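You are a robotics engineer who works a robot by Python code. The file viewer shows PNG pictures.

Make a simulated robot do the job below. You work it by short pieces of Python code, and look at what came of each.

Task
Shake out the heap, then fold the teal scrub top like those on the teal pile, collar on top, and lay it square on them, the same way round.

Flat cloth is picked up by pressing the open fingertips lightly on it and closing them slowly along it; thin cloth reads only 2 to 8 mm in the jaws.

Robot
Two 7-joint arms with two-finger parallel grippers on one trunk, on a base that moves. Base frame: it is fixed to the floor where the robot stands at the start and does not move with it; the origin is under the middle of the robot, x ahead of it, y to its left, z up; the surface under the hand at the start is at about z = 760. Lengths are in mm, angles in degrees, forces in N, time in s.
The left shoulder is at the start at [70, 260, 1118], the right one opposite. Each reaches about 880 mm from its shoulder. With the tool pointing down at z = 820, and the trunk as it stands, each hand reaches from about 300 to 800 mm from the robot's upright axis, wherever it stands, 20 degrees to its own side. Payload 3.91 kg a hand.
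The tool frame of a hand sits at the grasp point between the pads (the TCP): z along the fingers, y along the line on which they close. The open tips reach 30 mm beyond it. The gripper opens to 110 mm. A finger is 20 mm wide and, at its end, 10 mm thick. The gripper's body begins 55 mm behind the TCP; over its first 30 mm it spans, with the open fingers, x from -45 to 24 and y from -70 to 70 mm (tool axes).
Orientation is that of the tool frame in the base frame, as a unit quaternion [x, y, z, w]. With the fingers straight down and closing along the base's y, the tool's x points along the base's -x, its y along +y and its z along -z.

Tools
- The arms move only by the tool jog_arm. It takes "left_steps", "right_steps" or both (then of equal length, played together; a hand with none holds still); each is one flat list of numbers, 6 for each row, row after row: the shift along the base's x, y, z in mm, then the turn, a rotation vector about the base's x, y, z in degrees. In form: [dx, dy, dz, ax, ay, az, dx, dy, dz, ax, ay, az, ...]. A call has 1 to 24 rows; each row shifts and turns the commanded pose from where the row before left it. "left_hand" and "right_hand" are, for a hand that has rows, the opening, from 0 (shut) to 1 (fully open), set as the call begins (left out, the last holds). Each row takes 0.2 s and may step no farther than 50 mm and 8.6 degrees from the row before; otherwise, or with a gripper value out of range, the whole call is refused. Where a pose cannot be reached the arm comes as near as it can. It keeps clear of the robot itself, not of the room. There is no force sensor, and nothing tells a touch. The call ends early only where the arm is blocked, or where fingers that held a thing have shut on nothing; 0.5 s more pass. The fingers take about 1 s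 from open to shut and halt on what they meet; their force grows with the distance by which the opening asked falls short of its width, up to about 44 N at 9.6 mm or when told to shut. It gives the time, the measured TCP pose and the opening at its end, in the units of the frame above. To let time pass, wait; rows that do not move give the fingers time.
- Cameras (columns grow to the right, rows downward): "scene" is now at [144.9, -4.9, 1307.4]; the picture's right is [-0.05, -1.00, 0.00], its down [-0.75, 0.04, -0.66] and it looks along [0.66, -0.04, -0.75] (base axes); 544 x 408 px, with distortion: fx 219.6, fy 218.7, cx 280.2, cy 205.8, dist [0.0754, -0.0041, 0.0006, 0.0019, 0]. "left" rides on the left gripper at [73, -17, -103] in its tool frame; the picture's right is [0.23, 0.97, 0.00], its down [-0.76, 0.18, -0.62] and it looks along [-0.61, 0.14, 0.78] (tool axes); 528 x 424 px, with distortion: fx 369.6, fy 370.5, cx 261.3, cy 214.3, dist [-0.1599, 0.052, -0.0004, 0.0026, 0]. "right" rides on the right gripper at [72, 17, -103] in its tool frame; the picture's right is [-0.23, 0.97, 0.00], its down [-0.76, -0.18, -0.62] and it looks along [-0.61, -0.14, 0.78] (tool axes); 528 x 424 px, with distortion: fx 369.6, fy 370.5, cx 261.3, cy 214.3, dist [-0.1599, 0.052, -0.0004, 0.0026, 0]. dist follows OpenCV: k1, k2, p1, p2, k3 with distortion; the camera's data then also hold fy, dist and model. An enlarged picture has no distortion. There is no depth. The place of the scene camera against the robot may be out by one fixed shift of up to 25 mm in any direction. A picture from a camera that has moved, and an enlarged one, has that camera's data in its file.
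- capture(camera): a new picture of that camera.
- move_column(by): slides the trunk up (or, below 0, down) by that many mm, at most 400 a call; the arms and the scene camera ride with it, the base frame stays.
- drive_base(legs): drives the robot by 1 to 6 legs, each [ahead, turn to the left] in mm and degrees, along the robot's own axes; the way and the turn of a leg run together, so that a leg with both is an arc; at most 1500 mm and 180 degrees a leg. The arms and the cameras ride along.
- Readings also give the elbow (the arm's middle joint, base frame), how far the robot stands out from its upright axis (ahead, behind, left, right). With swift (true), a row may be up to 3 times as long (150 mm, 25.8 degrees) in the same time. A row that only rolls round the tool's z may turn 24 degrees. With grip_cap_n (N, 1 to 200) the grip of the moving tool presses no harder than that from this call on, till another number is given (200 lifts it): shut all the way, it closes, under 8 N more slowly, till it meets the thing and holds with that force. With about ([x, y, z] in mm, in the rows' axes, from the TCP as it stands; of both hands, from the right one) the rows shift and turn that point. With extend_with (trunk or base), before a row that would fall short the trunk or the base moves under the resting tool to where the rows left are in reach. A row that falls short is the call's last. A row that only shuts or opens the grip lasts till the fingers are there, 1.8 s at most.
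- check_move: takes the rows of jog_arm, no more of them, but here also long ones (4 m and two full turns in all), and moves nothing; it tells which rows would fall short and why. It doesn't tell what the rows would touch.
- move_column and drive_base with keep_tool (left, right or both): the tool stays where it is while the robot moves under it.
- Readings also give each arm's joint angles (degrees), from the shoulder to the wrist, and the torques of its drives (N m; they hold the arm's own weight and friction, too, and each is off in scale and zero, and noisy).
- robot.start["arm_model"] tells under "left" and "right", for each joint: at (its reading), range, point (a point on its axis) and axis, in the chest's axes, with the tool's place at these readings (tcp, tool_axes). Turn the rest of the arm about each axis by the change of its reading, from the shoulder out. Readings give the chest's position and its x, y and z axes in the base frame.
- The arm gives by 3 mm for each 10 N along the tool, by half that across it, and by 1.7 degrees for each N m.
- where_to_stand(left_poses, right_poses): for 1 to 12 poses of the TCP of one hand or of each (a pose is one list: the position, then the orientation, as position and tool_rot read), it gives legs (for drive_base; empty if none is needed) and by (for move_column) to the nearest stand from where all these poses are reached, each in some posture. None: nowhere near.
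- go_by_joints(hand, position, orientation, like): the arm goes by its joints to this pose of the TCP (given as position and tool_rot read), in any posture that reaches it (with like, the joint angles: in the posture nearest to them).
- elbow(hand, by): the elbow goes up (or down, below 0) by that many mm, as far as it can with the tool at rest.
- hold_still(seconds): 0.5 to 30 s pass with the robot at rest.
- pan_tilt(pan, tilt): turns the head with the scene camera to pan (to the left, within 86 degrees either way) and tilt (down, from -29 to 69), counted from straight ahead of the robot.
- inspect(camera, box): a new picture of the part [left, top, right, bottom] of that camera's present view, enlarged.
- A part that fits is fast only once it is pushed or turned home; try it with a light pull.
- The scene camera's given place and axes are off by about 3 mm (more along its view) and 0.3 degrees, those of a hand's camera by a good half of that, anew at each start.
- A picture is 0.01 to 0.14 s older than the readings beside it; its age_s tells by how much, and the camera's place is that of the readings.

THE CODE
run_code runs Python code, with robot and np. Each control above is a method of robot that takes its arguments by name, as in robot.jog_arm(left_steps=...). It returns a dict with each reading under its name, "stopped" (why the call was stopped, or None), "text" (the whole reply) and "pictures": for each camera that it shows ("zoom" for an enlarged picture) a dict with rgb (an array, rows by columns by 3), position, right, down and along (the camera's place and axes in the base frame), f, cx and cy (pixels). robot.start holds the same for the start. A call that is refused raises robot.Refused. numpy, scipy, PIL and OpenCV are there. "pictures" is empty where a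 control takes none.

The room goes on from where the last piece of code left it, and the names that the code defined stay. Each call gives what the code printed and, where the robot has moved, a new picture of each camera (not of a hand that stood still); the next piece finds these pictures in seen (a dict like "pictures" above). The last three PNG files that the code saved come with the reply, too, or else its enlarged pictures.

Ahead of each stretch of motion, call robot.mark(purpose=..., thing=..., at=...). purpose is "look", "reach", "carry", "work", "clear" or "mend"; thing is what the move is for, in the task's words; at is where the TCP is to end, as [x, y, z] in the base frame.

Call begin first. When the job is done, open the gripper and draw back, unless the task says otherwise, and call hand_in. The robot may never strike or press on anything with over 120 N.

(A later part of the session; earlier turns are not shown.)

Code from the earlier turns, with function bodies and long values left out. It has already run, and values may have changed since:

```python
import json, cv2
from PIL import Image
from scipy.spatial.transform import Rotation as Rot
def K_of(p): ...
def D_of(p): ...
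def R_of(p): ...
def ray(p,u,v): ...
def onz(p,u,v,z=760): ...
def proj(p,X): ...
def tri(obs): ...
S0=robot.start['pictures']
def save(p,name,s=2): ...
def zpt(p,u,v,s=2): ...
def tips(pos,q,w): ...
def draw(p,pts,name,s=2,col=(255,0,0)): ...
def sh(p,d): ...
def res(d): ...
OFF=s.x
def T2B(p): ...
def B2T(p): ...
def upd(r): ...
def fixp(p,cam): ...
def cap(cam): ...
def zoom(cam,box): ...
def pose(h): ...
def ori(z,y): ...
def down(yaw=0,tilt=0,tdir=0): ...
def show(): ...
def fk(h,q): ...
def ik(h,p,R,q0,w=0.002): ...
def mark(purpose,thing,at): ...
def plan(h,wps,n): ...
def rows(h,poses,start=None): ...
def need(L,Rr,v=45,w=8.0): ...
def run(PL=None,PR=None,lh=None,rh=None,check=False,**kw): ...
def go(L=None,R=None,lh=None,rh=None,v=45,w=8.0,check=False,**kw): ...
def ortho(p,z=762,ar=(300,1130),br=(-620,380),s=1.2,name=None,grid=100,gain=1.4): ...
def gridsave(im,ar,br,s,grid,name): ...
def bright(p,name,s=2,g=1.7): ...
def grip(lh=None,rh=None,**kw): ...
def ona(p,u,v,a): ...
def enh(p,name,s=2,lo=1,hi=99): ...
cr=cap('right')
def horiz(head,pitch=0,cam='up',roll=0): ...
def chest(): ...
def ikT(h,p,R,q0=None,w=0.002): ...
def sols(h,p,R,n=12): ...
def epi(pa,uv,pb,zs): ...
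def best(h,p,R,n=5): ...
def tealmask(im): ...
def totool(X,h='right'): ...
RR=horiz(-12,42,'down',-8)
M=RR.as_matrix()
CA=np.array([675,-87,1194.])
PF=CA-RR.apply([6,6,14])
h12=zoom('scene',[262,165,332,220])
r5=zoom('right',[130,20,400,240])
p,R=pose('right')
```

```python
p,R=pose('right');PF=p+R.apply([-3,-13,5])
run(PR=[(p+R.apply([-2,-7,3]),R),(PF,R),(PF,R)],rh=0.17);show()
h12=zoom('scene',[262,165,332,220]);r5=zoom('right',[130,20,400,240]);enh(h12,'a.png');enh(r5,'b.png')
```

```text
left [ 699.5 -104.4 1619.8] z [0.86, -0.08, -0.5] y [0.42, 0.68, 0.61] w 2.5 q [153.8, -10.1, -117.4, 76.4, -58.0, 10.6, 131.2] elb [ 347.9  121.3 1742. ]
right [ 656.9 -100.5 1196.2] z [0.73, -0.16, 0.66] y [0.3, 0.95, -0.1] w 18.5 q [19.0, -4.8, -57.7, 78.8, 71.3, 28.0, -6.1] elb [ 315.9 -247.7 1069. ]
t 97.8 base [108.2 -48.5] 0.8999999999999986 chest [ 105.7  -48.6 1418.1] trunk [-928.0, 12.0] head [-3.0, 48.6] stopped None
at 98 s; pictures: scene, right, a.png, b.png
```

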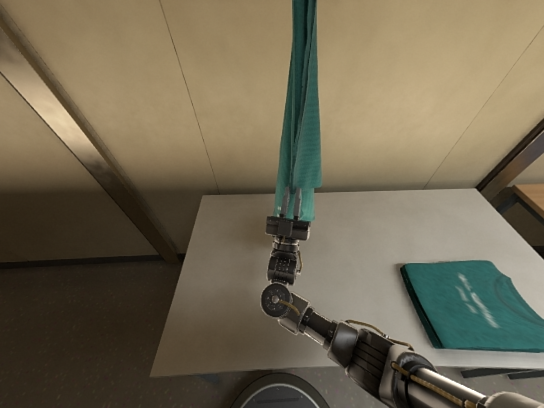

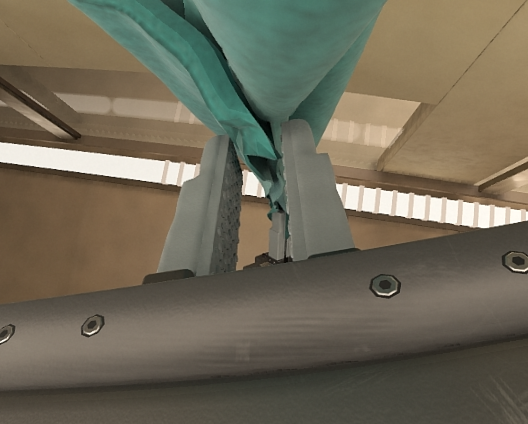

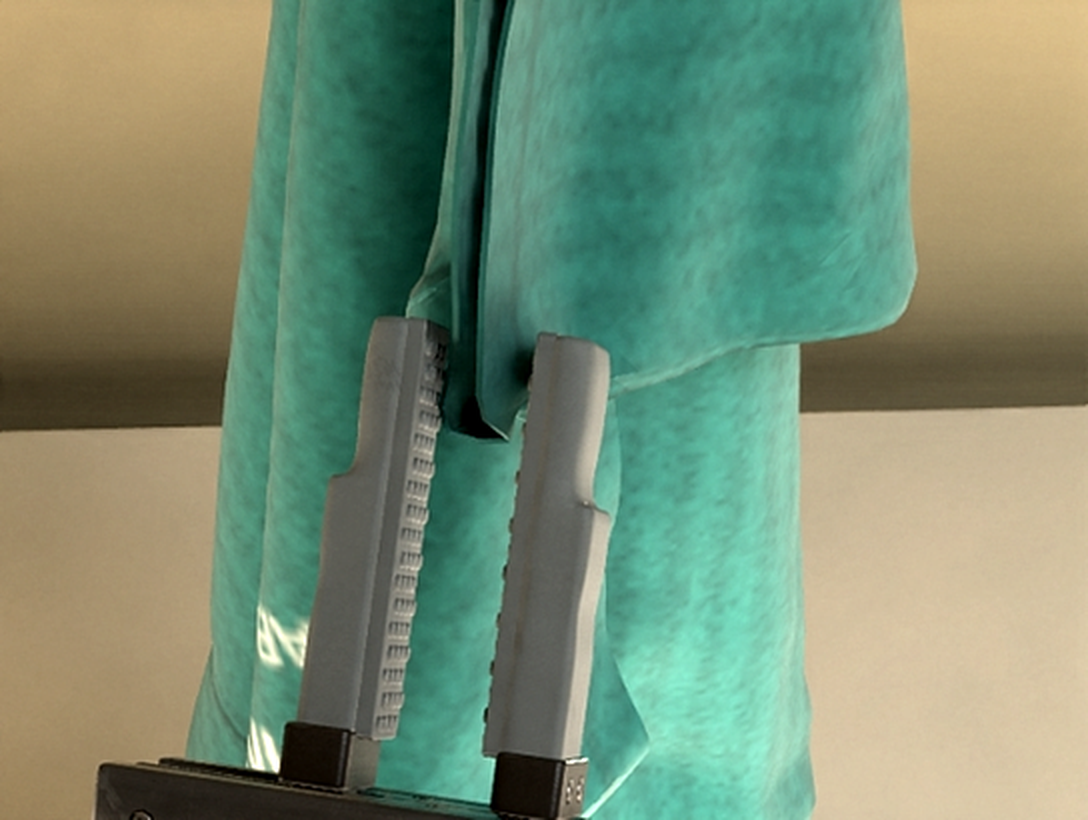

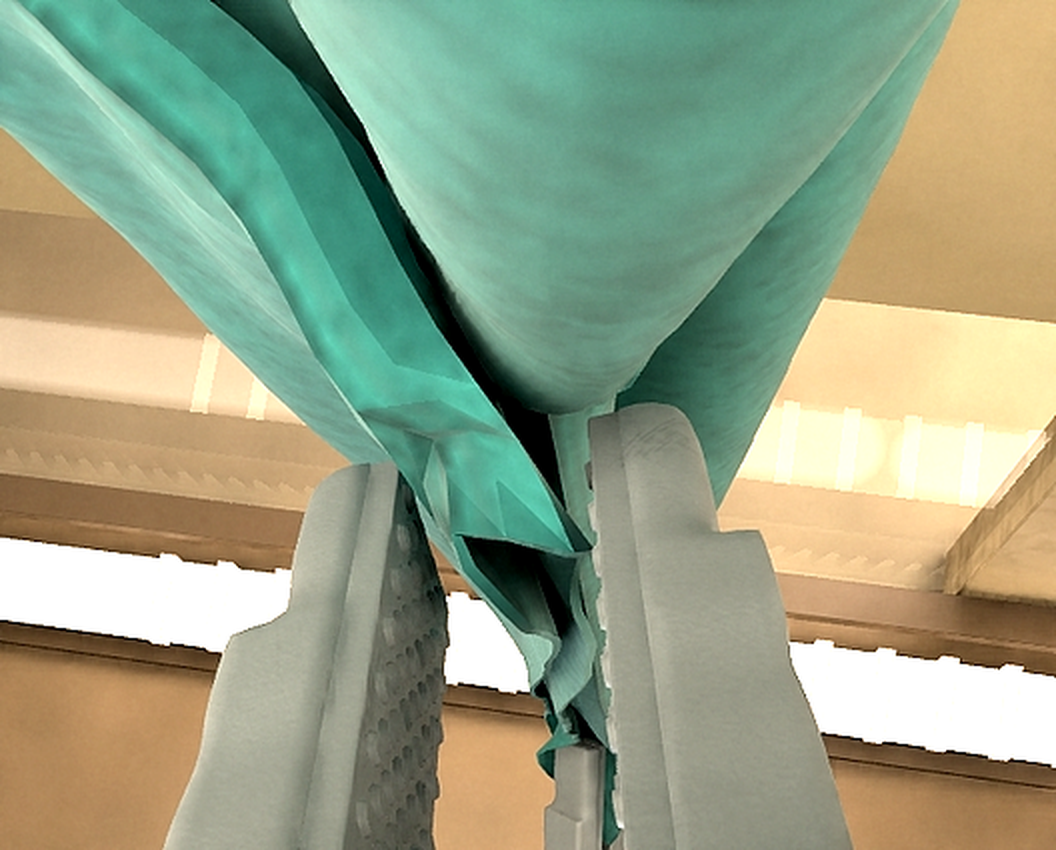

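```python
p,R=pose('right');PF=p+R.apply([1,-3,4])
run(PR=[(PF,R)]*5,rh=0);show()
h12=zoom('scene',[262,165,332,220]);r5=zoom('right',[130,20,400,240]);enh(h12,'a.png');enh(r5,'b.png')
```

```text
left [ 699.5 -104.7 1619.8] z [0.86, -0.08, -0.5] y [0.42, 0.68, 0.61] w 2.5 q [153.8, -10.1, -117.4, 76.3, -58.0, 10.6, 131.1] elb [ 347.9  121.3 1741. ]
right [ 659.4 -104.3 1198.5] z [0.73, -0.16, 0.66] y [0.3, 0.95, -0.1] w 2.7 q [18.6, -4.8, -56.1, 79.8, 69.3, 28.3, -7.0] elb [ 314.2 -249.1 1068. ]
t 99.9 base [108.2 -48.5] 0.8999999999999986 chest [ 105.7  -49.1 1417.7] trunk [-928.0, 12.0] head [-3.0, 48.6] stopped None
at 100 s; pictures: scene, right, a.png, b.png
```

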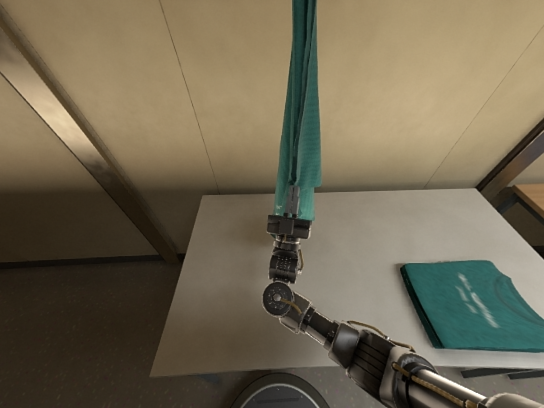

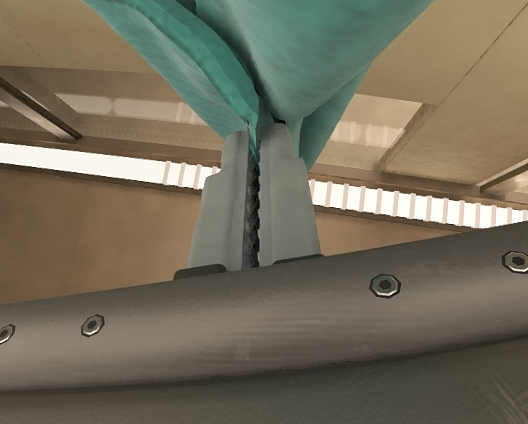

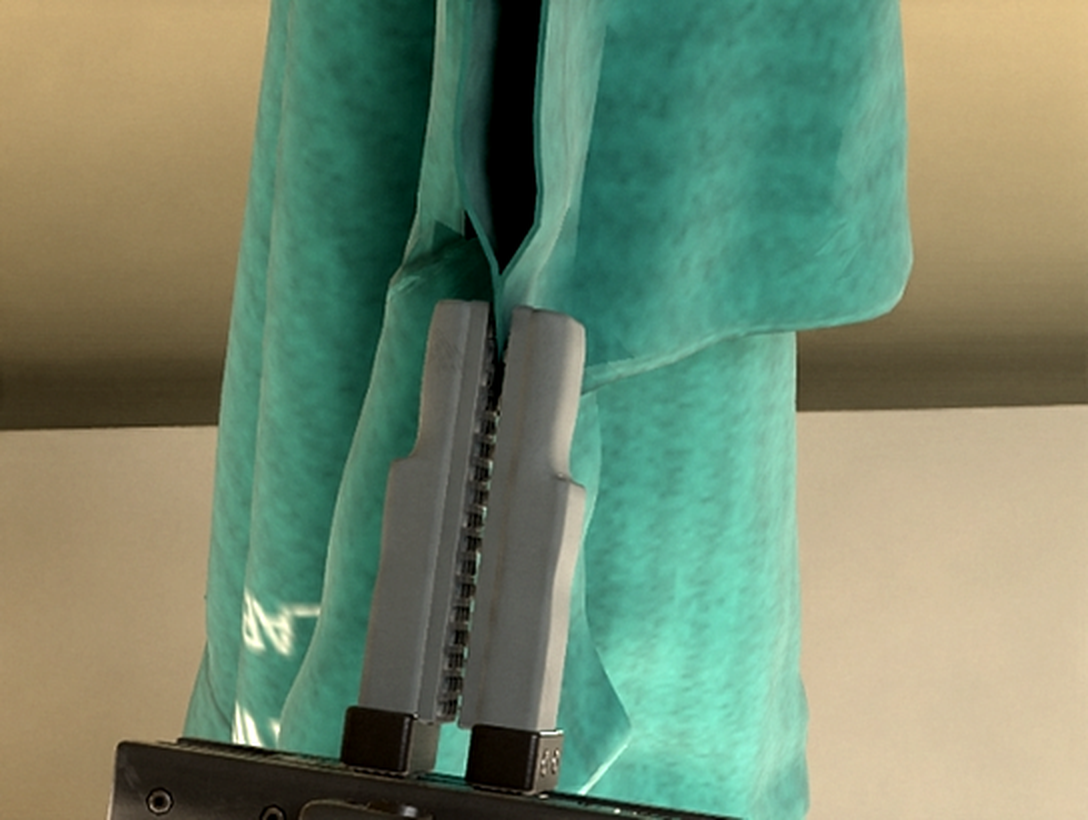

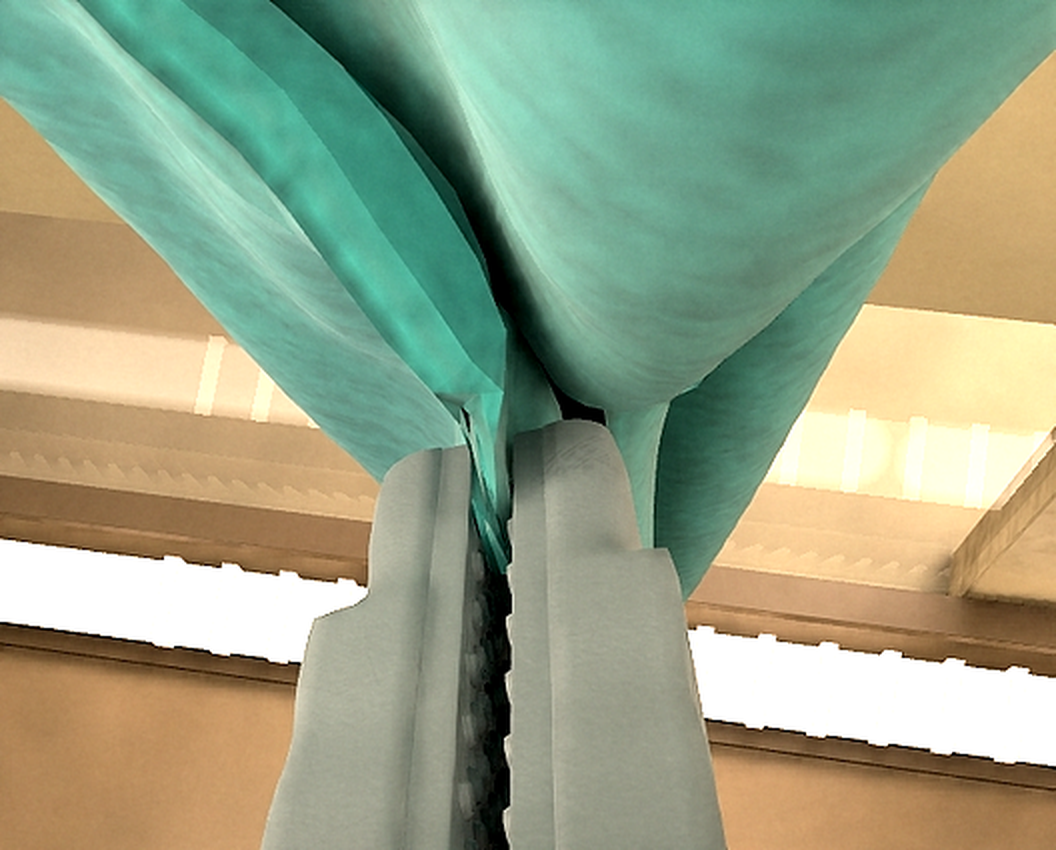

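```python
OL=np.array([0,0,-5.]);OR=np.array([7,0,15.])
def cw(h,P,R): return (np.array(P,float)-R.apply(OL if h=='left' else OR),R)
WL=[cw('left',[680,-50,1600],horiz(-35,-38,'down',28)),cw('left',[655,60,1560],horiz(-70,-46,'down',10)),cw('left',[640,150,1530],horiz(-90,-50,'down'))]
WR=[cw('right',[600,-210,1270],horiz(25,25,'down',-8)),cw('right',[605,-260,1400],horiz(62,-8,'down',-5)),cw('right',[640,-255,1530],horiz(90,-42,'down'))]
r=go(L=WL,R=WR,check=True)
```

```text
19 rows; every row is in reach
at 101 s; pictures: scene
```

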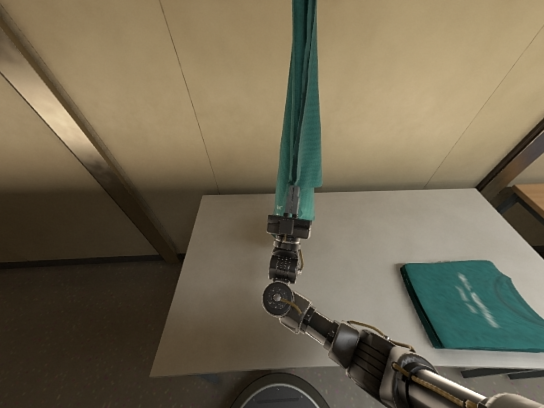

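```python
mark('work','shake out the teal scrub top',WR[-1][0])
go(L=WL,R=WR,w=7);upd(robot.hold_still(seconds=1.0));show()
enh(zoom('scene',[130,0,430,280]),'a.png')
```

```text
left [ 640.3  147.1 1526.5] z [0.0, -0.65, -0.76] y [1.0, 0.0, 0.0] w 2.5 q [142.5, 35.6, -123.1, 86.8, -40.0, 63.0, 82.4] elb [ 379.3  413.5 1663. ]
right [ 640.8 -261.6 1545.8] z [-0.0, 0.75, -0.67] y [-1.0, 0.0, 0.0] w 2.7 q [124.9, 41.4, -85.3, 78.0, -80.1, 54.3, 60.9] elb [ 429.7 -531.4 1594. ]
t 106.9 base [108.2 -48.5] 0.8999999999999986 chest [ 105.8  -48.9 1417.6] trunk [-928.0, 12.0] head [-3.0, 48.6] stopped None
at 107 s; pictures: scene, right, left, a.png
```

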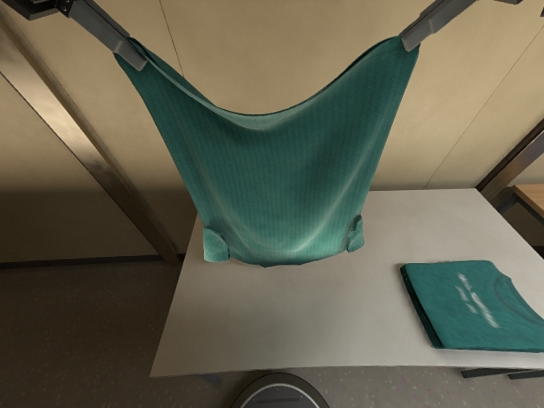

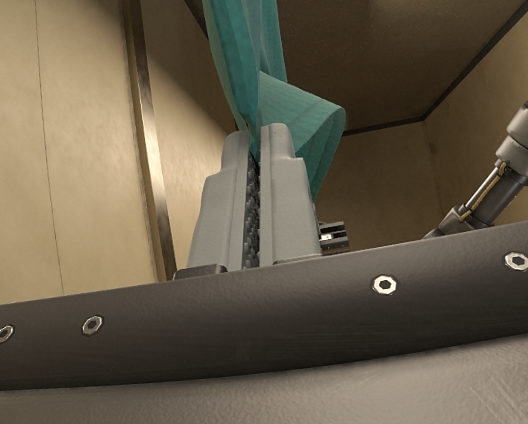

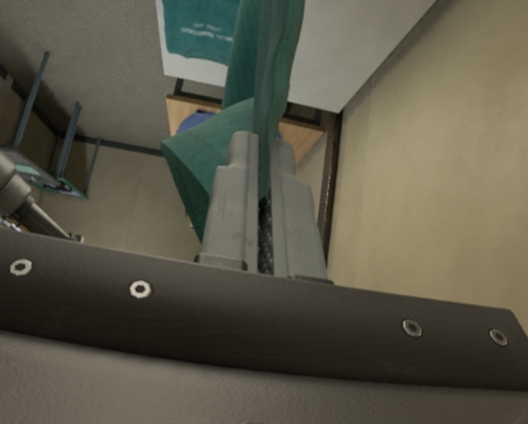

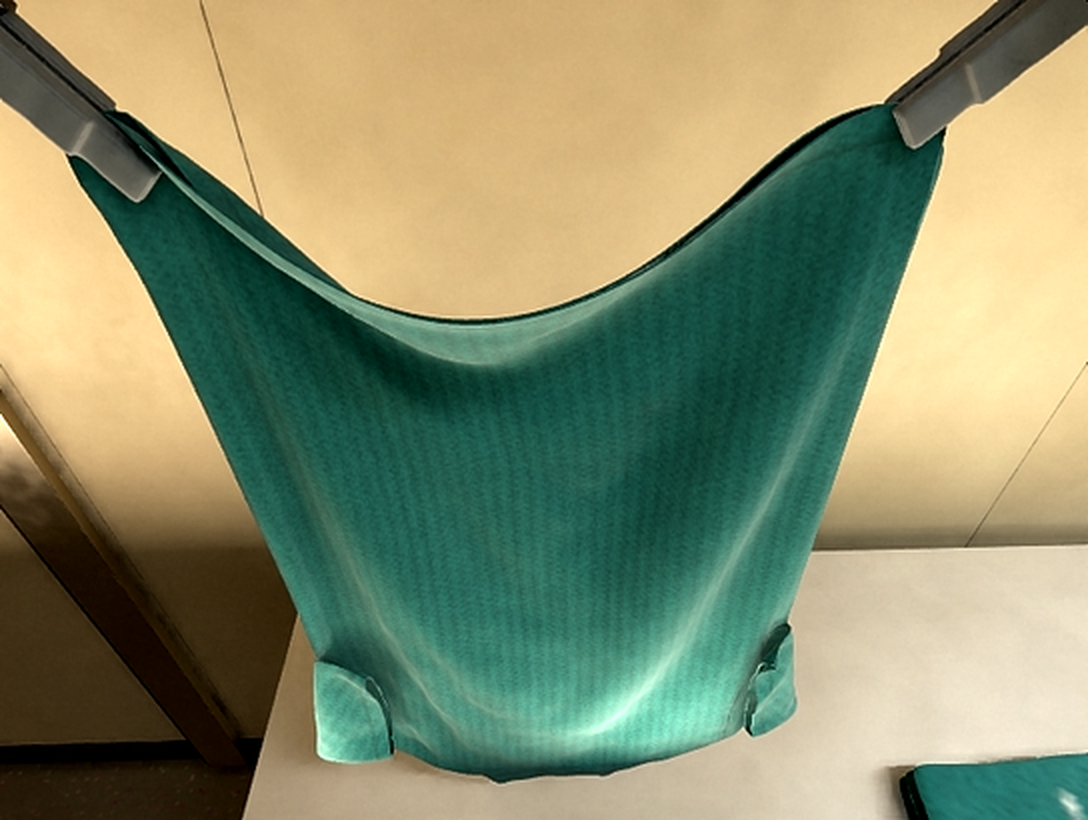

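```python
s3=cap('scene');l4=cap('left');r6=cap('right')
X,e=tri([(s3,260,115),(l4,162,144),(r6,345,115)]);print(X,e)
hz=zoom('scene',[130,0,430,280]);enh(zoom('scene',[190,180,380,280]),'a.png')
pts=[(105,112),(160,165),(260,237),(350,295),(420,317),(480,321),(560,307),(640,267),(720,207),(800,145),(850,112),(895,105),(925,108)]
# depth: interpolate a between 640 at the ends and apex
n=len(pts);us=np.array([p[0] for p in pts],float);t=np.where(us<480,(us-105)/375,(925-us)/445);aa=640+(X[0]-640)*np.sin(t*np.pi/2)**2
H=np.array([ona(*zpt(hz,*p),a_) for p,a_ in zip(pts,aa)]);print(H,np.linalg.norm(np.diff(H,axis=0),axis=1).sum())
for uv in [(315,660),(790,625),(318,755),(795,712),(500,782),(605,775)]:print(uv,ona(*zpt(hz,*uv),640))
```

```text
[ 578.   -30.2 1455.5] [4.0117269122805155, 4.583907346688816, 0.7758975562788634]
[[ 640.   141.4 1533. ]
 [ 636.8  123.9 1512.1]
 [ 617.3   79.4 1485.7]
 [ 594.6   35.6 1466.2]
 [ 581.8    0.4 1460.5]
 [ 578.   -29.3 1459.8]
 [ 582.8  -69.  1463.8]
 [ 595.7 -109.2 1477. ]
 [ 612.8 -148.6 1497.9]
 [ 628.7 -186.7 1519.4]
 [ 635.8 -209.7 1530.8]
 [ 639.3 -232.2 1532.6]
 [ 640.  -247.7 1531.1]] 447.4279801411664
(315, 660) [ 640.   156.3 1099.4]
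(790, 625) [ 640.  -292.6 1130.5]
(318, 755) [640.  200.6 914.4]
(795, 712) [ 640.  -341.7  973.6]
(500, 782) [640.   -5.7 828.1]
(605, 775) [ 640.  -138.4  836.8]
at 110 s; pictures: a.png
```

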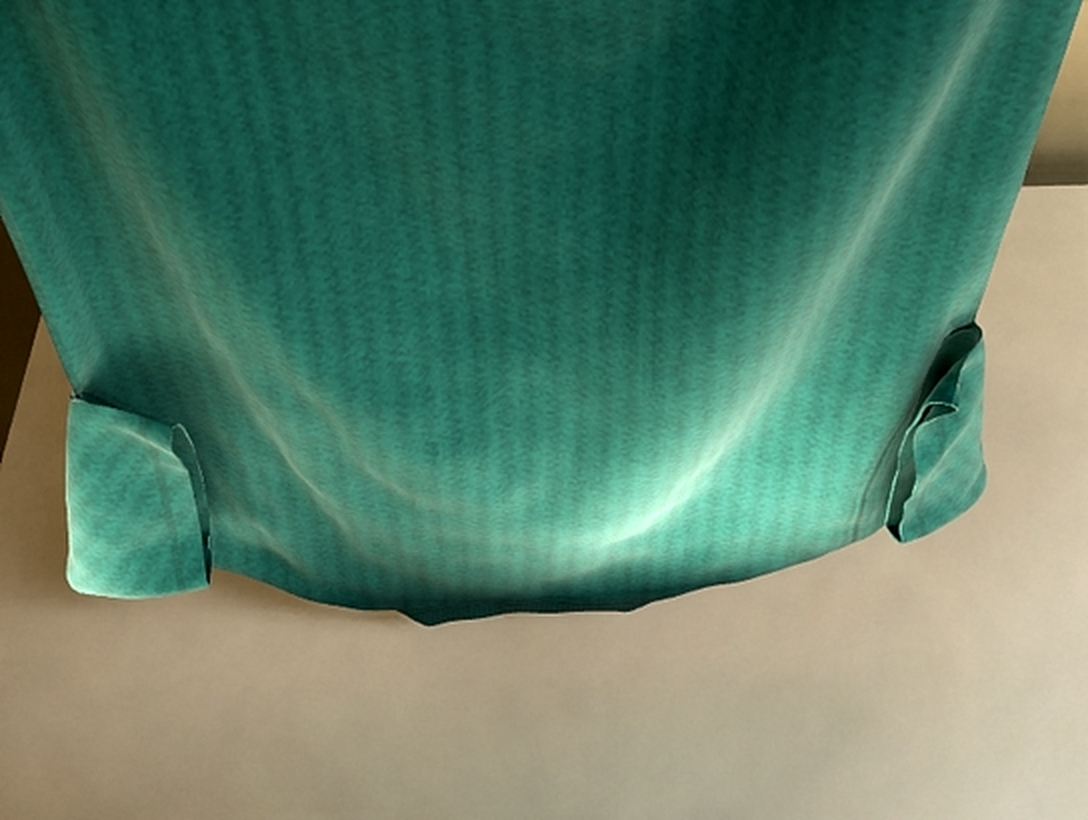

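```python
sc0=dict(S0['scene']);sc0['position']=sc0['position']+OFF
for k in('position','right','down','along'): sc0[k]=B2T(sc0[k])
for uv in[(458,980),(455,997),(1005,655),(1072,617)]:print('foot',onz(*zpt(sc0,*uv,2.5),z=0))
for zz in(250,300,350):print('base rim',[round(float(np.linalg.norm(onz(*zpt(sc0,*uv,2.5),z=zz)[:2])))for uv in[(545,1018),(620,932),(705,909),(800,940),(860,1018)]])
for uv in[(1340,385),(965,222),(1358,365)]:print('wood',onz(*zpt(sc0,*uv,2.5),z=760))
def emu(W,base):
    """map table-frame waypoints, meant for a robot at base=(a,b,heading,trunk z), onto the robot as it stands now"""
    c,Rc=chest();Rb=Rot.from_euler('z',base[2],degrees=True)
    return [(c+Rc.apply(Rb.inv().apply(np.array(p,float)-[base[0],base[1],base[3]])),Rc*Rb.inv()*R) for p,R in W]
def hemL(b,z,tin,ttr,ac=620,hw=224): # L far; tin: lean inward, ttr: lean toward the collar
    R=Rot.from_euler('x',ttr,degrees=True)*Rot.from_euler('z',-90,degrees=True)*horiz(-90,-90+tin+1e-3,'down');return cw('left',[ac+hw,b,z],R)
def hemR(b,z,tin,ttr,ac=620,hw=224):
    R=Rot.from_euler('x',ttr,degrees=True)*Rot.from_euler('z',-90,degrees=True)*horiz(90,-90+tin+1e-3,'down');return cw('right',[ac-hw,b,z],R)
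print(hemL(0,0,20,30)[1].as_matrix().round(2).tolist(),hemR(0,0,45,30)[1].as_matrix().round(2).tolist())
import io,contextlib
def chk(L=None,R=None,n=None):
    k=len(L or R);n=n or [max(1,min(6,24//k))]*k;a={}
    if L:a['left_steps']=rows('left',plan('left',L,n))
    if R:a['right_steps']=rows('right',plan('right',R,n))
    r=robot.check_move(**a);return r['text']
for base,b_,z_,tr in(((20,600,-82,1418),280,1450,0),((20,680,-85,1418),280,1450,0),((90,50,-82,1118),-400,790,30),((90,0,-75,1118),-400,790,30)):
    print(base,chk(emu([hemL(b_,z_,15,tr)],base),emu([hemR(b_,z_,40,tr)],base)))
```

```text
foot [393.3 286.3   0. ]
foot [373.7 294.6   0. ]
foot [  376.7 -1071.7     0. ]
foot [  377.8 -1313.4     0. ]
base rim [275, 281, 276, 279, 267]
base rim [266, 274, 270, 272, 259]
base rim [258, 267, 264, 265, 251]
wood [  346.4 -1293.3   760. ]
wood [ 1106.1 -1299.1   760. ]
wood [  363.3 -1371.    760. ]
[[0.94, 0.0, -0.34], [0.17, -0.87, 0.47], [-0.3, -0.5, -0.81]] [[-0.71, -0.0, 0.71], [0.35, 0.87, 0.35], [-0.61, 0.5, -0.61]]
(20, 600, -82, 1418) left hand would fall short: row 3, 4, 5, 6 (row 3: joint 3, 5 at its end (1 is at the shoulder); short by 84.0 mm and 4.0 degrees; no clear posture reaches the last pose from here; it does with the base 200.0 mm ahead and 0.0 to the left; it does with the tool turned by [29.0, 9.0, 0.0] degrees about the base axes; with extend_with the robot looks for a place from which the rows are in reach)
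right hand would fall short: row 6 (row 6: the arm would meet the robot's body; short by 24.0 mm and 0.0 degrees; no clear posture reaches the last pose from here; it does with the tool turned by [8.0, 11.0, 7.0] degrees about the base axes; with extend_with the robot looks for a place from which the rows are in reach)
(20, 680, -85, 1418) left hand would fall short: row 3, 4, 5, 6 (row 3: joint 3, 5 at its end (1 is at the shoulder); short by 97.0 mm and 4.0 degrees; no clear posture reaches the last pose from here; it does with the base 300.0 mm ahead and 0.0 to the left; it does with the tool turned by [27.0, -12.0, 5.0] degrees about the base axes; with extend_with the robot looks for a place from which the rows are in reach)
right hand would fall short: row 6 (row 6: the arm would meet the robot's body; short by 37.0 mm and 1.0 degrees; no clear posture reaches the last pose from here; it does with the tool turned by [14.0, 5.0, 0.0] degrees about the base axes; with extend_with the robot looks for a place from which the rows are in reach)
(90, 50, -82, 1118) left hand would fall short: row 3, 4, 5, 6 (row 3: joint 3, 5 at its end (1 is at the shoulder); short by 36.0 mm and 2.0 degrees; no clear posture reaches the last pose from here; it does with the base 200.0 mm ahead and 0.0 to the left; with extend_with the robot looks for a place from which the rows are in reach)
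(90, 0, -75, 1118) left hand would fall short: row 3, 4, 5, 6 (row 3: joint 3, 5 at its end (1 is at the shoulder); short by 25.0 mm and 2.0 degrees; no clear posture reaches the last pose from here; it does with the base 100.0 mm ahead and 0.0 to the left and the trunk moved by -150.0; with extend_with the robot looks for a place from which the rows are in reach)
at 111 s; pictures: scene
```

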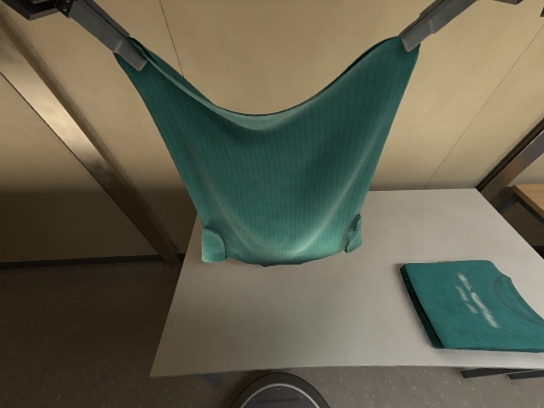

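```python
import os
fs=sorted(os.listdir('.'));print([f for f in fs if 'zoom' not in f][:80])
```

```text
['.link', '.mark', '.new', '.shown', 'a.png', 'b.png', 'c.png', 'now.json', 'pics', 'printed.txt', 'r.png', 's.png']
at 111 s; pictures: none, as the robot has not moved
```

```python
fs=sorted(os.listdir('pics'));print([f for f in fs if 'right' in f][:40])
bright(cr,'a.png',g=1.8)
```

```text
['000_right.json', '000_right.png', '001_right.json', '001_right.png', '010_right.json', '010_right.png', '015_right.json', '015_right.png', '016_right.json', '016_right.png', '019_right.json', '019_right.png', '023_right.json', '023_right.png', '031_right.json', '031_right.png', '034_right.json', '034_right.png', '041_right.json', '041_right.png', '044_right.json', '044_right.png', '055_right.json', '055_right.png', '066_right.json', '066_right.png', '070_right.json', '070_right.png', '078_right.json', '078_right.png', '081_right.json', '081_right.png', '085_right.json', '085_right.png', '091_right.json', '091_right.png', '093_right.json', '093_right.png', '097_right.json', '097_right.png']
at 111 s; pictures: a.png
```

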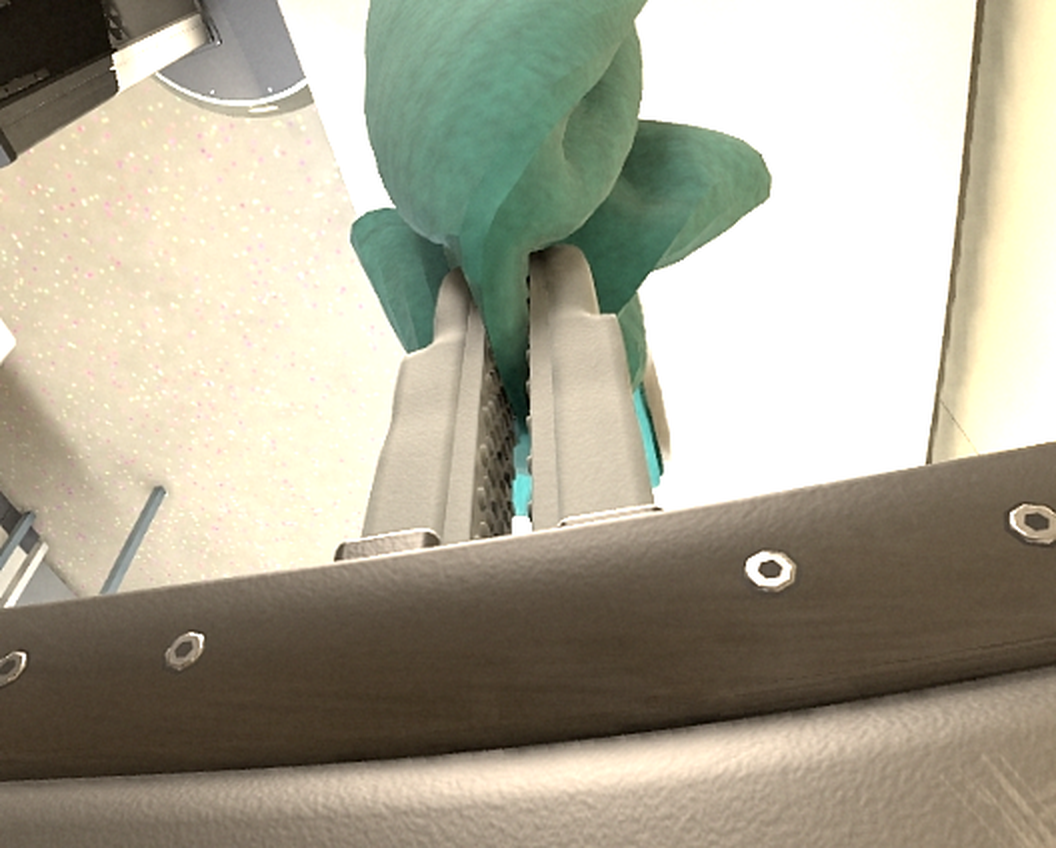

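```python
def loadpic(n):
    d=json.load(open(f'pics/{n}.json'));d['rgb']=np.array(Image.open(f'pics/{n}.png').convert('RGB'))
    for k in('position','right','down','along'): d[k]=B2T(d[k])
    return d
print(open('pics/041_right.json').read()[:400])
print('other leg',onz(*zpt(cr,162,490),z=0),onz(*zpt(cr,30,515),z=0))
for n in('034_right','041_right','044_right','055_right'):
    d=loadpic(n);print(n,d['position'],d['along'])
d=loadpic('044_right')
im=np.clip(cv2.resize(d['rgb'],None,fx=2,fy=2,interpolation=cv2.INTER_CUBIC)*2.0,0,255).astype(np.uint8)
for zz in(300,760,1100):
    P=np.array([[106+x,-49+y,zz] for x,y in((100,100),(100,-100),(-100,-100),(-100,100))])
    cv2.polylines(im,[(proj(d,P)*2).astype(np.int32)],True,(255,0,0),1)
Image.fromarray(im).save('a.png')
```

```text
{"position": [712.3, 181.3, 1642.5], "right": [0.452, -0.892, -0.0003], "down": [-0.7003, -0.3552, 0.6193], "along": [-0.5525, -0.2797, -0.7852], "f": 369.6, "cx": 261.3, "cy": 214.3, "fy": 370.5, "dist": [-0.1599, 0.052, -0.0004, 0.0026, 0], "model": "radial", "age_s": 0.047}
other leg [ -847.  -1314.6     0. ] [-1397.6 -1313.      0. ]
034_right [ 636.6  -57.1 1644.2] [-0.1 -0.6 -0.8]
041_right [ 722.2 -136.7 1642.5] [-0.6 -0.  -0.8]
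044_right [ 722.1 -136.7 1642.6] [-0.6 -0.  -0.8]
055_right [ 668.8 -239.8 1638.5] [-0.2  0.6 -0.8]
at 111 s; pictures: a.png
```

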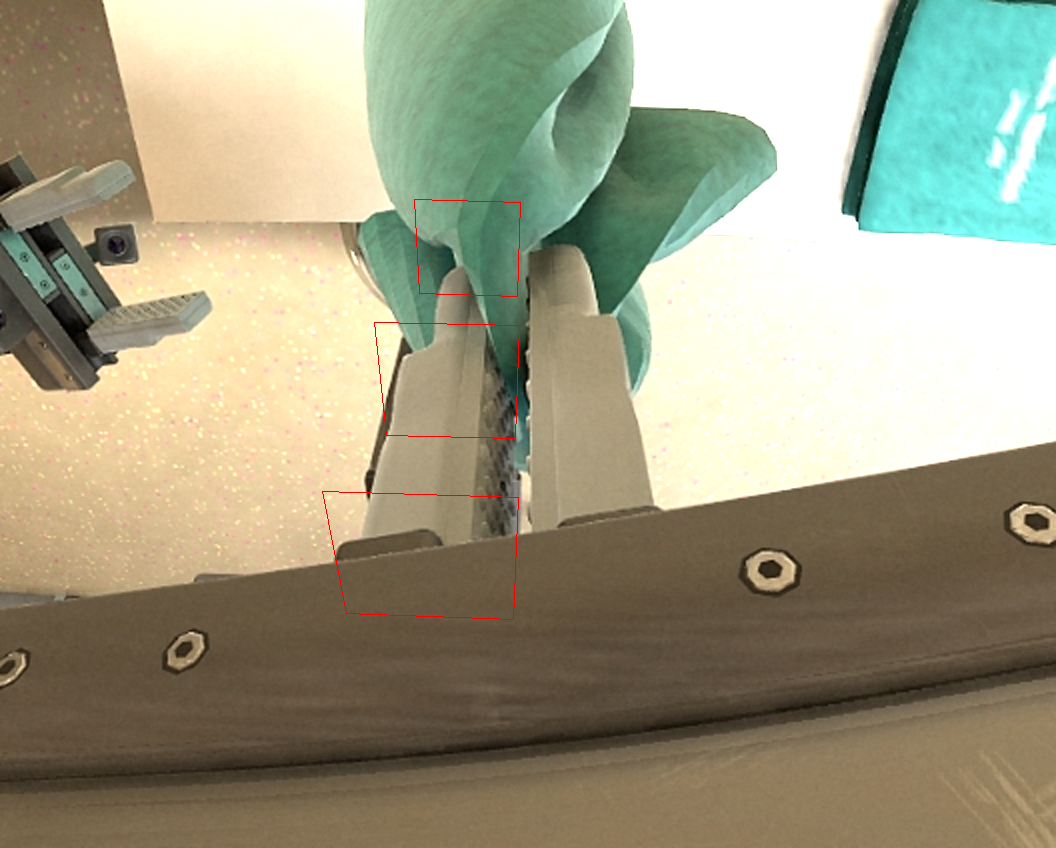

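```python
d=loadpic('055_right')
im=np.clip(cv2.resize(d['rgb'],None,fx=2,fy=2,interpolation=cv2.INTER_CUBIC)*2.0,0,255).astype(np.uint8)
for zz in(300,760,1100):
    P=np.array([[106+x,-49+y,zz] for x,y in((100,100),(100,-100),(-100,-100),(-100,100))])
    cv2.polylines(im,[(proj(d,P)*2).astype(np.int32)],True,(255,0,0),1)
Image.fromarray(im).save('a.png')
def hemP(h,b,z,tin,ttr,ac=650,hw=224):
    # garment laid toward +b: left hand near, right hand far; tin lean inward, ttr lean back toward the collar (-b)
    R=Rot.from_euler('x',-ttr,degrees=True)*Rot.from_euler('z',90,degrees=True)*horiz(-90 if h=='left' else 90,-90+tin+1e-3,'down')
    return cw(h,[ac-hw if h=='left' else ac+hw,b,z],R)
print(hemP('left',0,0,40,30)[1].as_matrix().round(2).tolist(),hemP('right',0,0,15,30)[1].as_matrix().round(2).tolist())
for base,b_,z_,tr in(((100,-850,75,1418),-470,1450,0),((140,-820,80,1418),-470,1450,0),((200,-300,75,1118),220,790,30),((205,-250,80,1118),220,790,30)):
    print(base,chk(emu([hemP('left',b_,z_,40,tr)],base),emu([hemP('right',b_,z_,15,tr)],base)))
```

```text
[[-0.77, -0.0, 0.64], [-0.32, 0.87, -0.38], [-0.56, -0.5, -0.66]] [[0.97, -0.0, -0.26], [-0.13, -0.87, -0.48], [-0.22, 0.5, -0.84]]
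(100, -850, 75, 1418) right hand would fall short: row 2, 3, 4, 5, 6 (row 2: joint 3 at its end (1 is at the shoulder); short by 13.0 mm and 1.0 degrees; no clear posture reaches the last pose from here; it does with the base 100.0 mm ahead and 0.0 to the left; it does with the tool turned by [-3.0, -29.0, -6.0] degrees about the base axes; with extend_with the robot looks for a place from which the rows are in reach)
(140, -820, 80, 1418) right hand would fall short: row 3, 4, 5, 6 (row 3: joint 3, 5 at its end (1 is at the shoulder); short by 64.0 mm and 5.0 degrees; another posture of the arm reaches the last pose; with extend_with the robot looks for a place from which the rows are in reach)
(200, -300, 75, 1118) right hand would fall short: row 3, 4, 5, 6 (row 3: joint 3 at its end (1 is at the shoulder); short by 70.0 mm and 6.0 degrees; no clear posture reaches the last pose from here; it does with the base 200.0 mm ahead and 0.0 to the left; with extend_with the robot looks for a place from which the rows are in reach)
(205, -250, 80, 1118) right hand would fall short: row 3, 4, 5, 6 (row 3: joint 3, 5 at its end (1 is at the shoulder); short by 36.0 mm and 3.0 degrees; no clear posture reaches the last pose from here; it does with the base 100.0 mm ahead and 0.0 to the left and the trunk moved by -150.0; it does with the tool turned by [-5.0, -29.0, 6.0] degrees about the base axes; with extend_with the robot looks for a place from which the rows are in reach)
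at 111 s; pictures: scene, a.png
```

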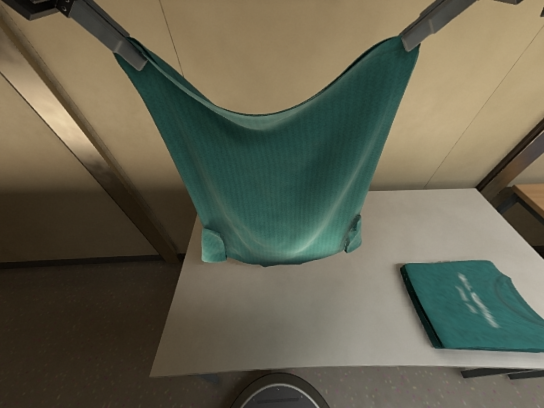

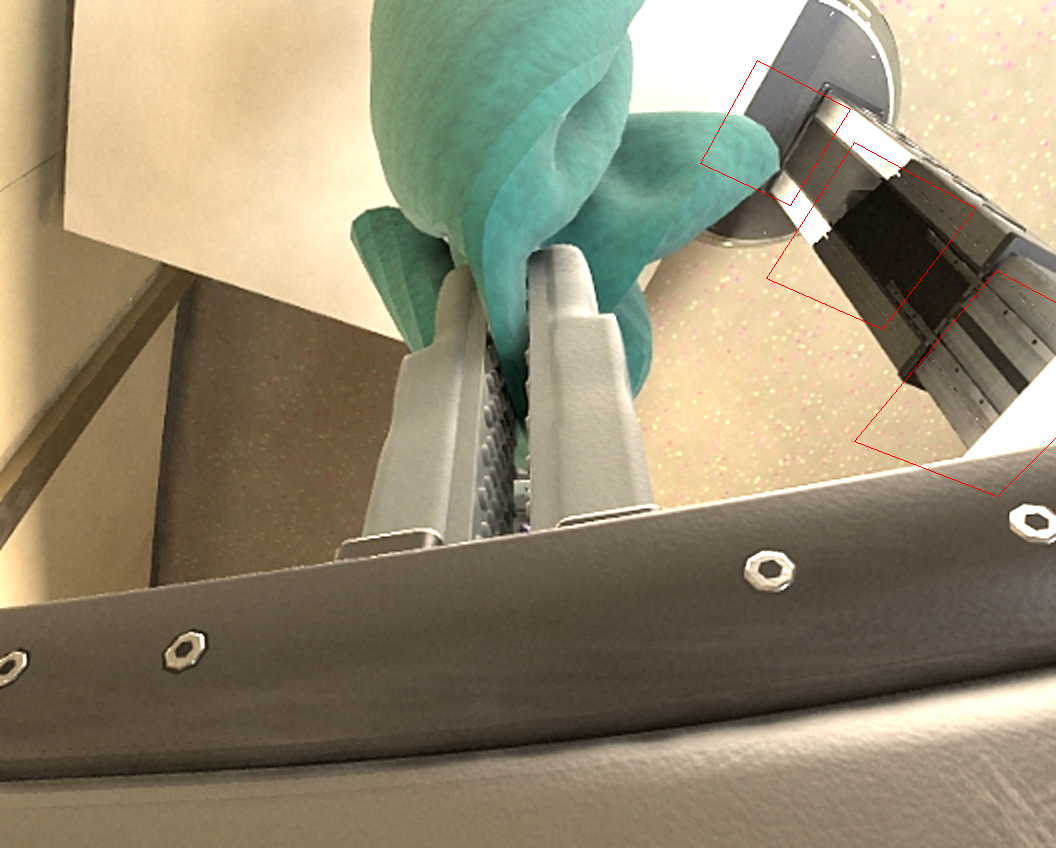

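```python
RL=horiz(-90,-50,'down');RR=horiz(90,-48,'down')
WL=[cw('left',[640,172,1540],RL)];WR=[cw('right',[640,-272,1540],RR)]
mark('work','shake out the teal scrub top',WR[0][0])
go(L=WL,R=WR,v=12)
off=[(45,0,35),(45,0,35),(-45,0,-25),(-45,0,-25),(45,0,35),(45,0,35),(-45,0,-25),(-45,0,-25),(0,0,0),(0,0,0)]
PL=[(WL[0][0]+o,RL) for o in off];PR=[(WR[0][0]+o,RR) for o in off]
run(PL,PR,check=True)
run(PL,PR,swift=True);upd(robot.hold_still(seconds=2.0));show()
enh(zoom('scene',[110,0,450,280]),'a.png');enh(zoom('right',[130,20,400,240]),'b.png')
```

```text
10 rows; every row is in reach
left [ 643.7  168.3 1534.7] z [-0.0, -0.64, -0.77] y [1.0, -0.0, -0.0] w 2.5 q [138.6, 35.6, -114.1, 79.8, -60.6, 64.0, 66.5] elb [ 393.2  412.5 1652. ]
right [ 643.7 -276.8 1553.2] z [-0.01, 0.67, -0.74] y [-1.0, -0.01, 0.01] w 2.7 q [138.6, 37.2, -110.8, 75.7, -70.2, 65.6, 59.4] elb [ 400.5 -511.2 1649. ]
t 117.7 base [108.2 -48.5] 0.8999999999999986 chest [ 105.6  -49.  1417.3] trunk [-928.0, 12.0] head [-3.0, 48.6] stopped None
at 118 s; pictures: scene, right, left, a.png, b.png
```

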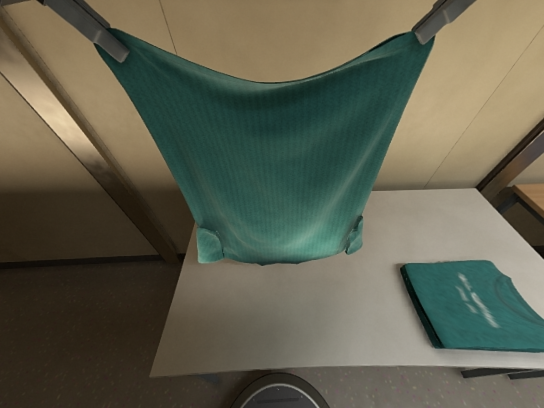

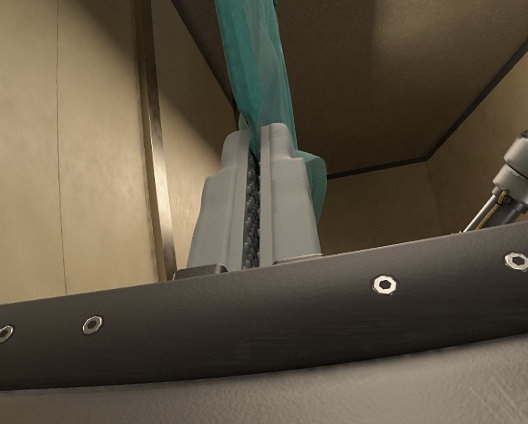

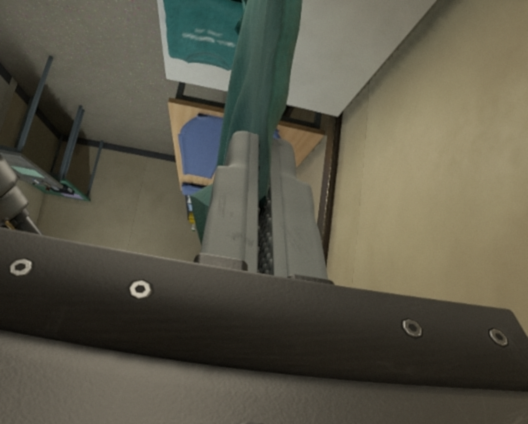

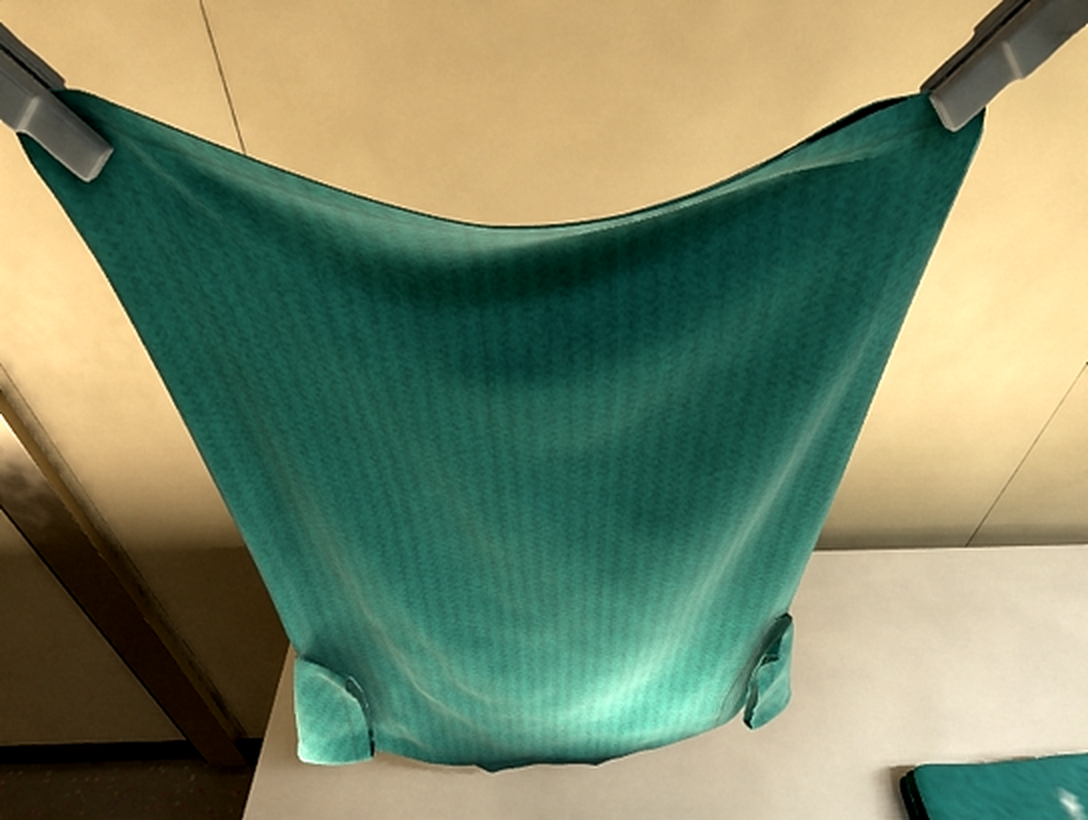

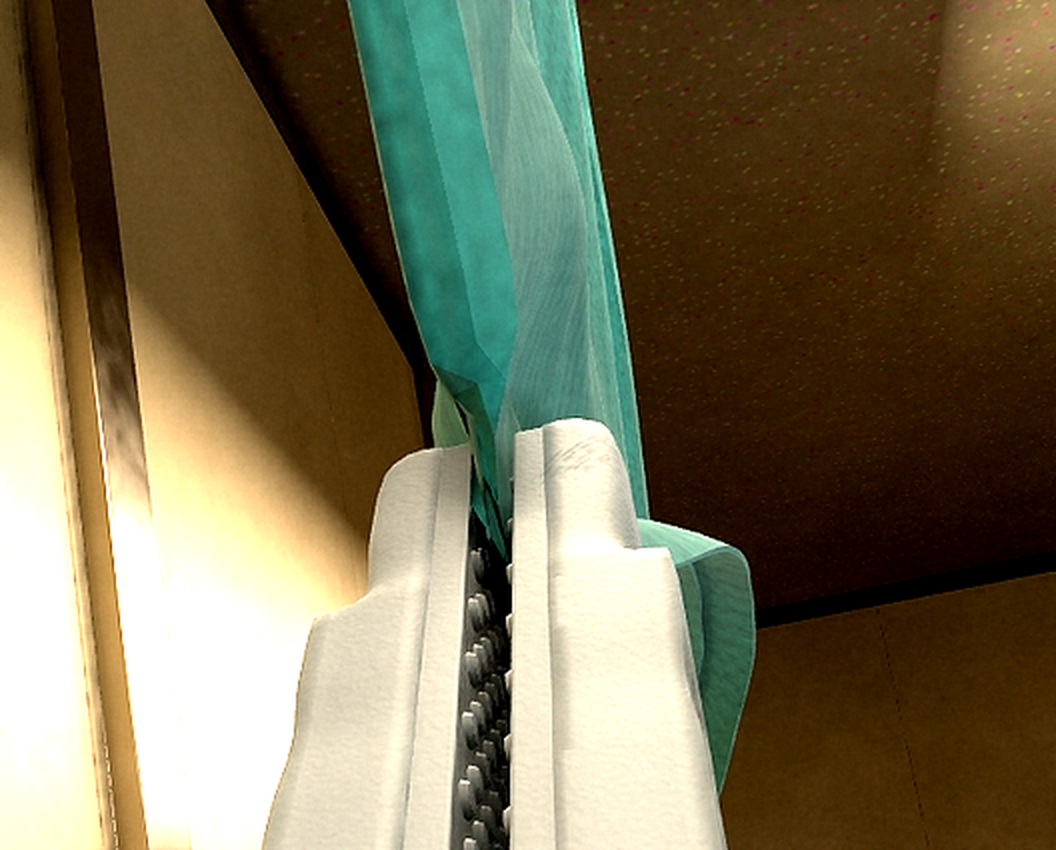

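```python
AC=630;HW=228
def pair(b,z,trL=0,trR=0,tL=40,tR=0): return hemP('left',b,z,tL,trL,AC,HW),hemP('right',b,z,tR,trR,AC,HW)
def chkpair(base,seq):
    P=[pair(*s) for s in seq]
    print(base,seq,'\n  ',chk(emu([p[0] for p in P],base),emu([p[1] for p in P],base)))
chkpair((150,-800,87,1418),[(-440,1520),(-440,1450),(-270,1260)])
chkpair((163,-600,87,1218),[(-270,1260),(-60,1040,15,10)])
chkpair((180,-330,87,1118),[(-60,1040,15,10),(200,800,35,15)])
chkpair((180,-270,87,1118),[(0,1000,15,10),(240,790,35,20)])
```

```text
(150, -800, 87, 1418) [(-440, 1520), (-440, 1450), (-270, 1260)] 
   right hand would fall short: row 2, 3, 4, 5, 6, 7, 8, 9, 10, 11, 12, 13, 14, 15, 16, 17, 18 (row 2: joint 3, 5 at its end (1 is at the shoulder); short by 30.0 mm and 3.0 degrees; another posture of the arm reaches the last pose; with extend_with the robot looks for a place from which the rows are in reach)
(163, -600, 87, 1218) [(-270, 1260), (-60, 1040, 15, 10)] 
   right hand would fall short: row 3, 4, 5, 6, 7, 8, 9, 10, 11, 12 (row 3: joint 3, 5 at its end (1 is at the shoulder); short by 70.0 mm and 7.0 degrees; another posture of the arm reaches the last pose; with extend_with the robot looks for a place from which the rows are in reach)
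(180, -330, 87, 1118) [(-60, 1040, 15, 10), (200, 800, 35, 15)] 
   right hand would fall short: row 3, 4, 5, 6, 7, 8, 9, 10, 11, 12 (row 3: joint 3, 5 at its end (1 is at the shoulder); short by 41.0 mm and 3.0 degrees; another posture of the arm reaches the last pose; with extend_with the robot looks for a place from which the rows are in reach)
(180, -270, 87, 1118) [(0, 1000, 15, 10), (240, 790, 35, 20)] 
   right hand would fall short: row 3, 4, 5, 6, 7, 8, 9, 10, 11, 12 (row 3: joint 3, 5 at its end (1 is at the shoulder); short by 23.0 mm and 2.0 degrees; another posture of the arm reaches the last pose; with extend_with the robot looks for a place from which the rows are in reach)
at 121 s; pictures: scene
```

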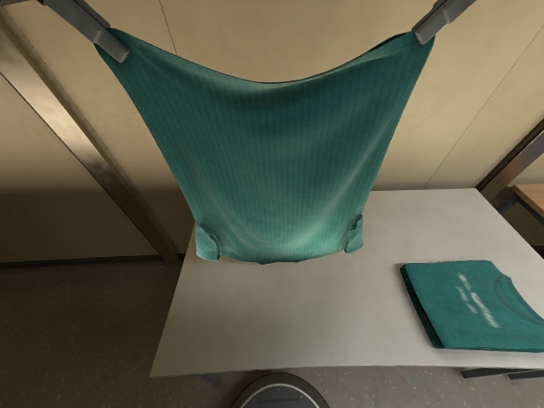

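```python
for base,s in(((150,-800,87,1418),(-440,1450)),((150,-800,87,1418),(-270,1260)),((180,-270,87,1118),(240,790,35,20))):
    for tR in (0,-25,25):
        P=hemP('right',s[0],s[1],tR,s[3] if len(s)>3 else 0,AC,HW);p,R=emu([P],base)[0]
        print(s,tR,sols('right',p,R,8)[:3])
```

```text
(-440, 1450) 0 [(20, [149.0, 26.0, 111.0, 65.0, 64.0, 68.0, 80.0], [247.0, -452.0, 276.0]), (17, [149.0, 26.0, 110.0, 64.0, 67.0, 67.0, 82.0], [249.0, -453.0, 273.0]), (3, [-24.0, 144.0, -15.0, 60.0, -78.0, 65.0, -21.0], [219.0, -491.0, 262.0])]
(-440, 1450) -25 [(1, [121.0, 10.0, 68.0, 82.0, 83.0, 23.0, -107.0], [381.0, -354.0, 197.0])]
(-440, 1450) 25 [(11, [-23.0, 134.0, -33.0, 50.0, 22.0, 104.0, 61.0], [189.0, -546.0, 220.0]), (10, [-24.0, 137.0, -35.0, 52.0, 5.0, 102.0, 44.0], [199.0, -532.0, 232.0]), (8, [-25.0, 139.0, -35.0, 52.0, -7.0, 102.0, 32.0], [209.0, -524.0, 235.0])]
(-270, 1260) 0 [(4, [88.0, 44.0, 21.0, 10.0, -68.0, -111.0, -71.0], [333.0, -533.0, 18.0]), (4, [87.0, 44.0, 21.0, 10.0, -68.0, -111.0, -71.0], [334.0, -533.0, 17.0]), (4, [-58.0, 143.0, -6.0, 47.0, -32.0, 65.0, 22.0], [342.0, -488.0, 133.0])]
(-270, 1260) -25 [(3, [96.0, 14.0, 76.0, 50.0, 81.0, 6.0, -69.0], [427.0, -380.0, 48.0]), (2, [96.0, 14.0, 73.0, 49.0, 82.0, 4.0, -67.0], [427.0, -382.0, 44.0]), (1, [-53.0, 146.0, 2.0, 64.0, -51.0, 30.0, -160.0], [340.0, -471.0, 164.0])]
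(-270, 1260) 25 []
(240, 790, 35, 20) 0 []
(240, 790, 35, 20) -25 [(11, [84.0, 19.0, 99.0, 28.0, 73.0, 34.0, -58.0], [414.0, -414.0, -42.0]), (7, [64.0, 26.0, -24.0, 18.0, 77.0, -93.0, -10.0], [392.0, -415.0, -129.0]), (3, [45.0, 36.0, -6.0, 57.0, -7.0, -112.0, 65.0], [310.0, -479.0, -196.0])]
(240, 790, 35, 20) 25 []
at 121 s; pictures: none, as the robot has not moved
```

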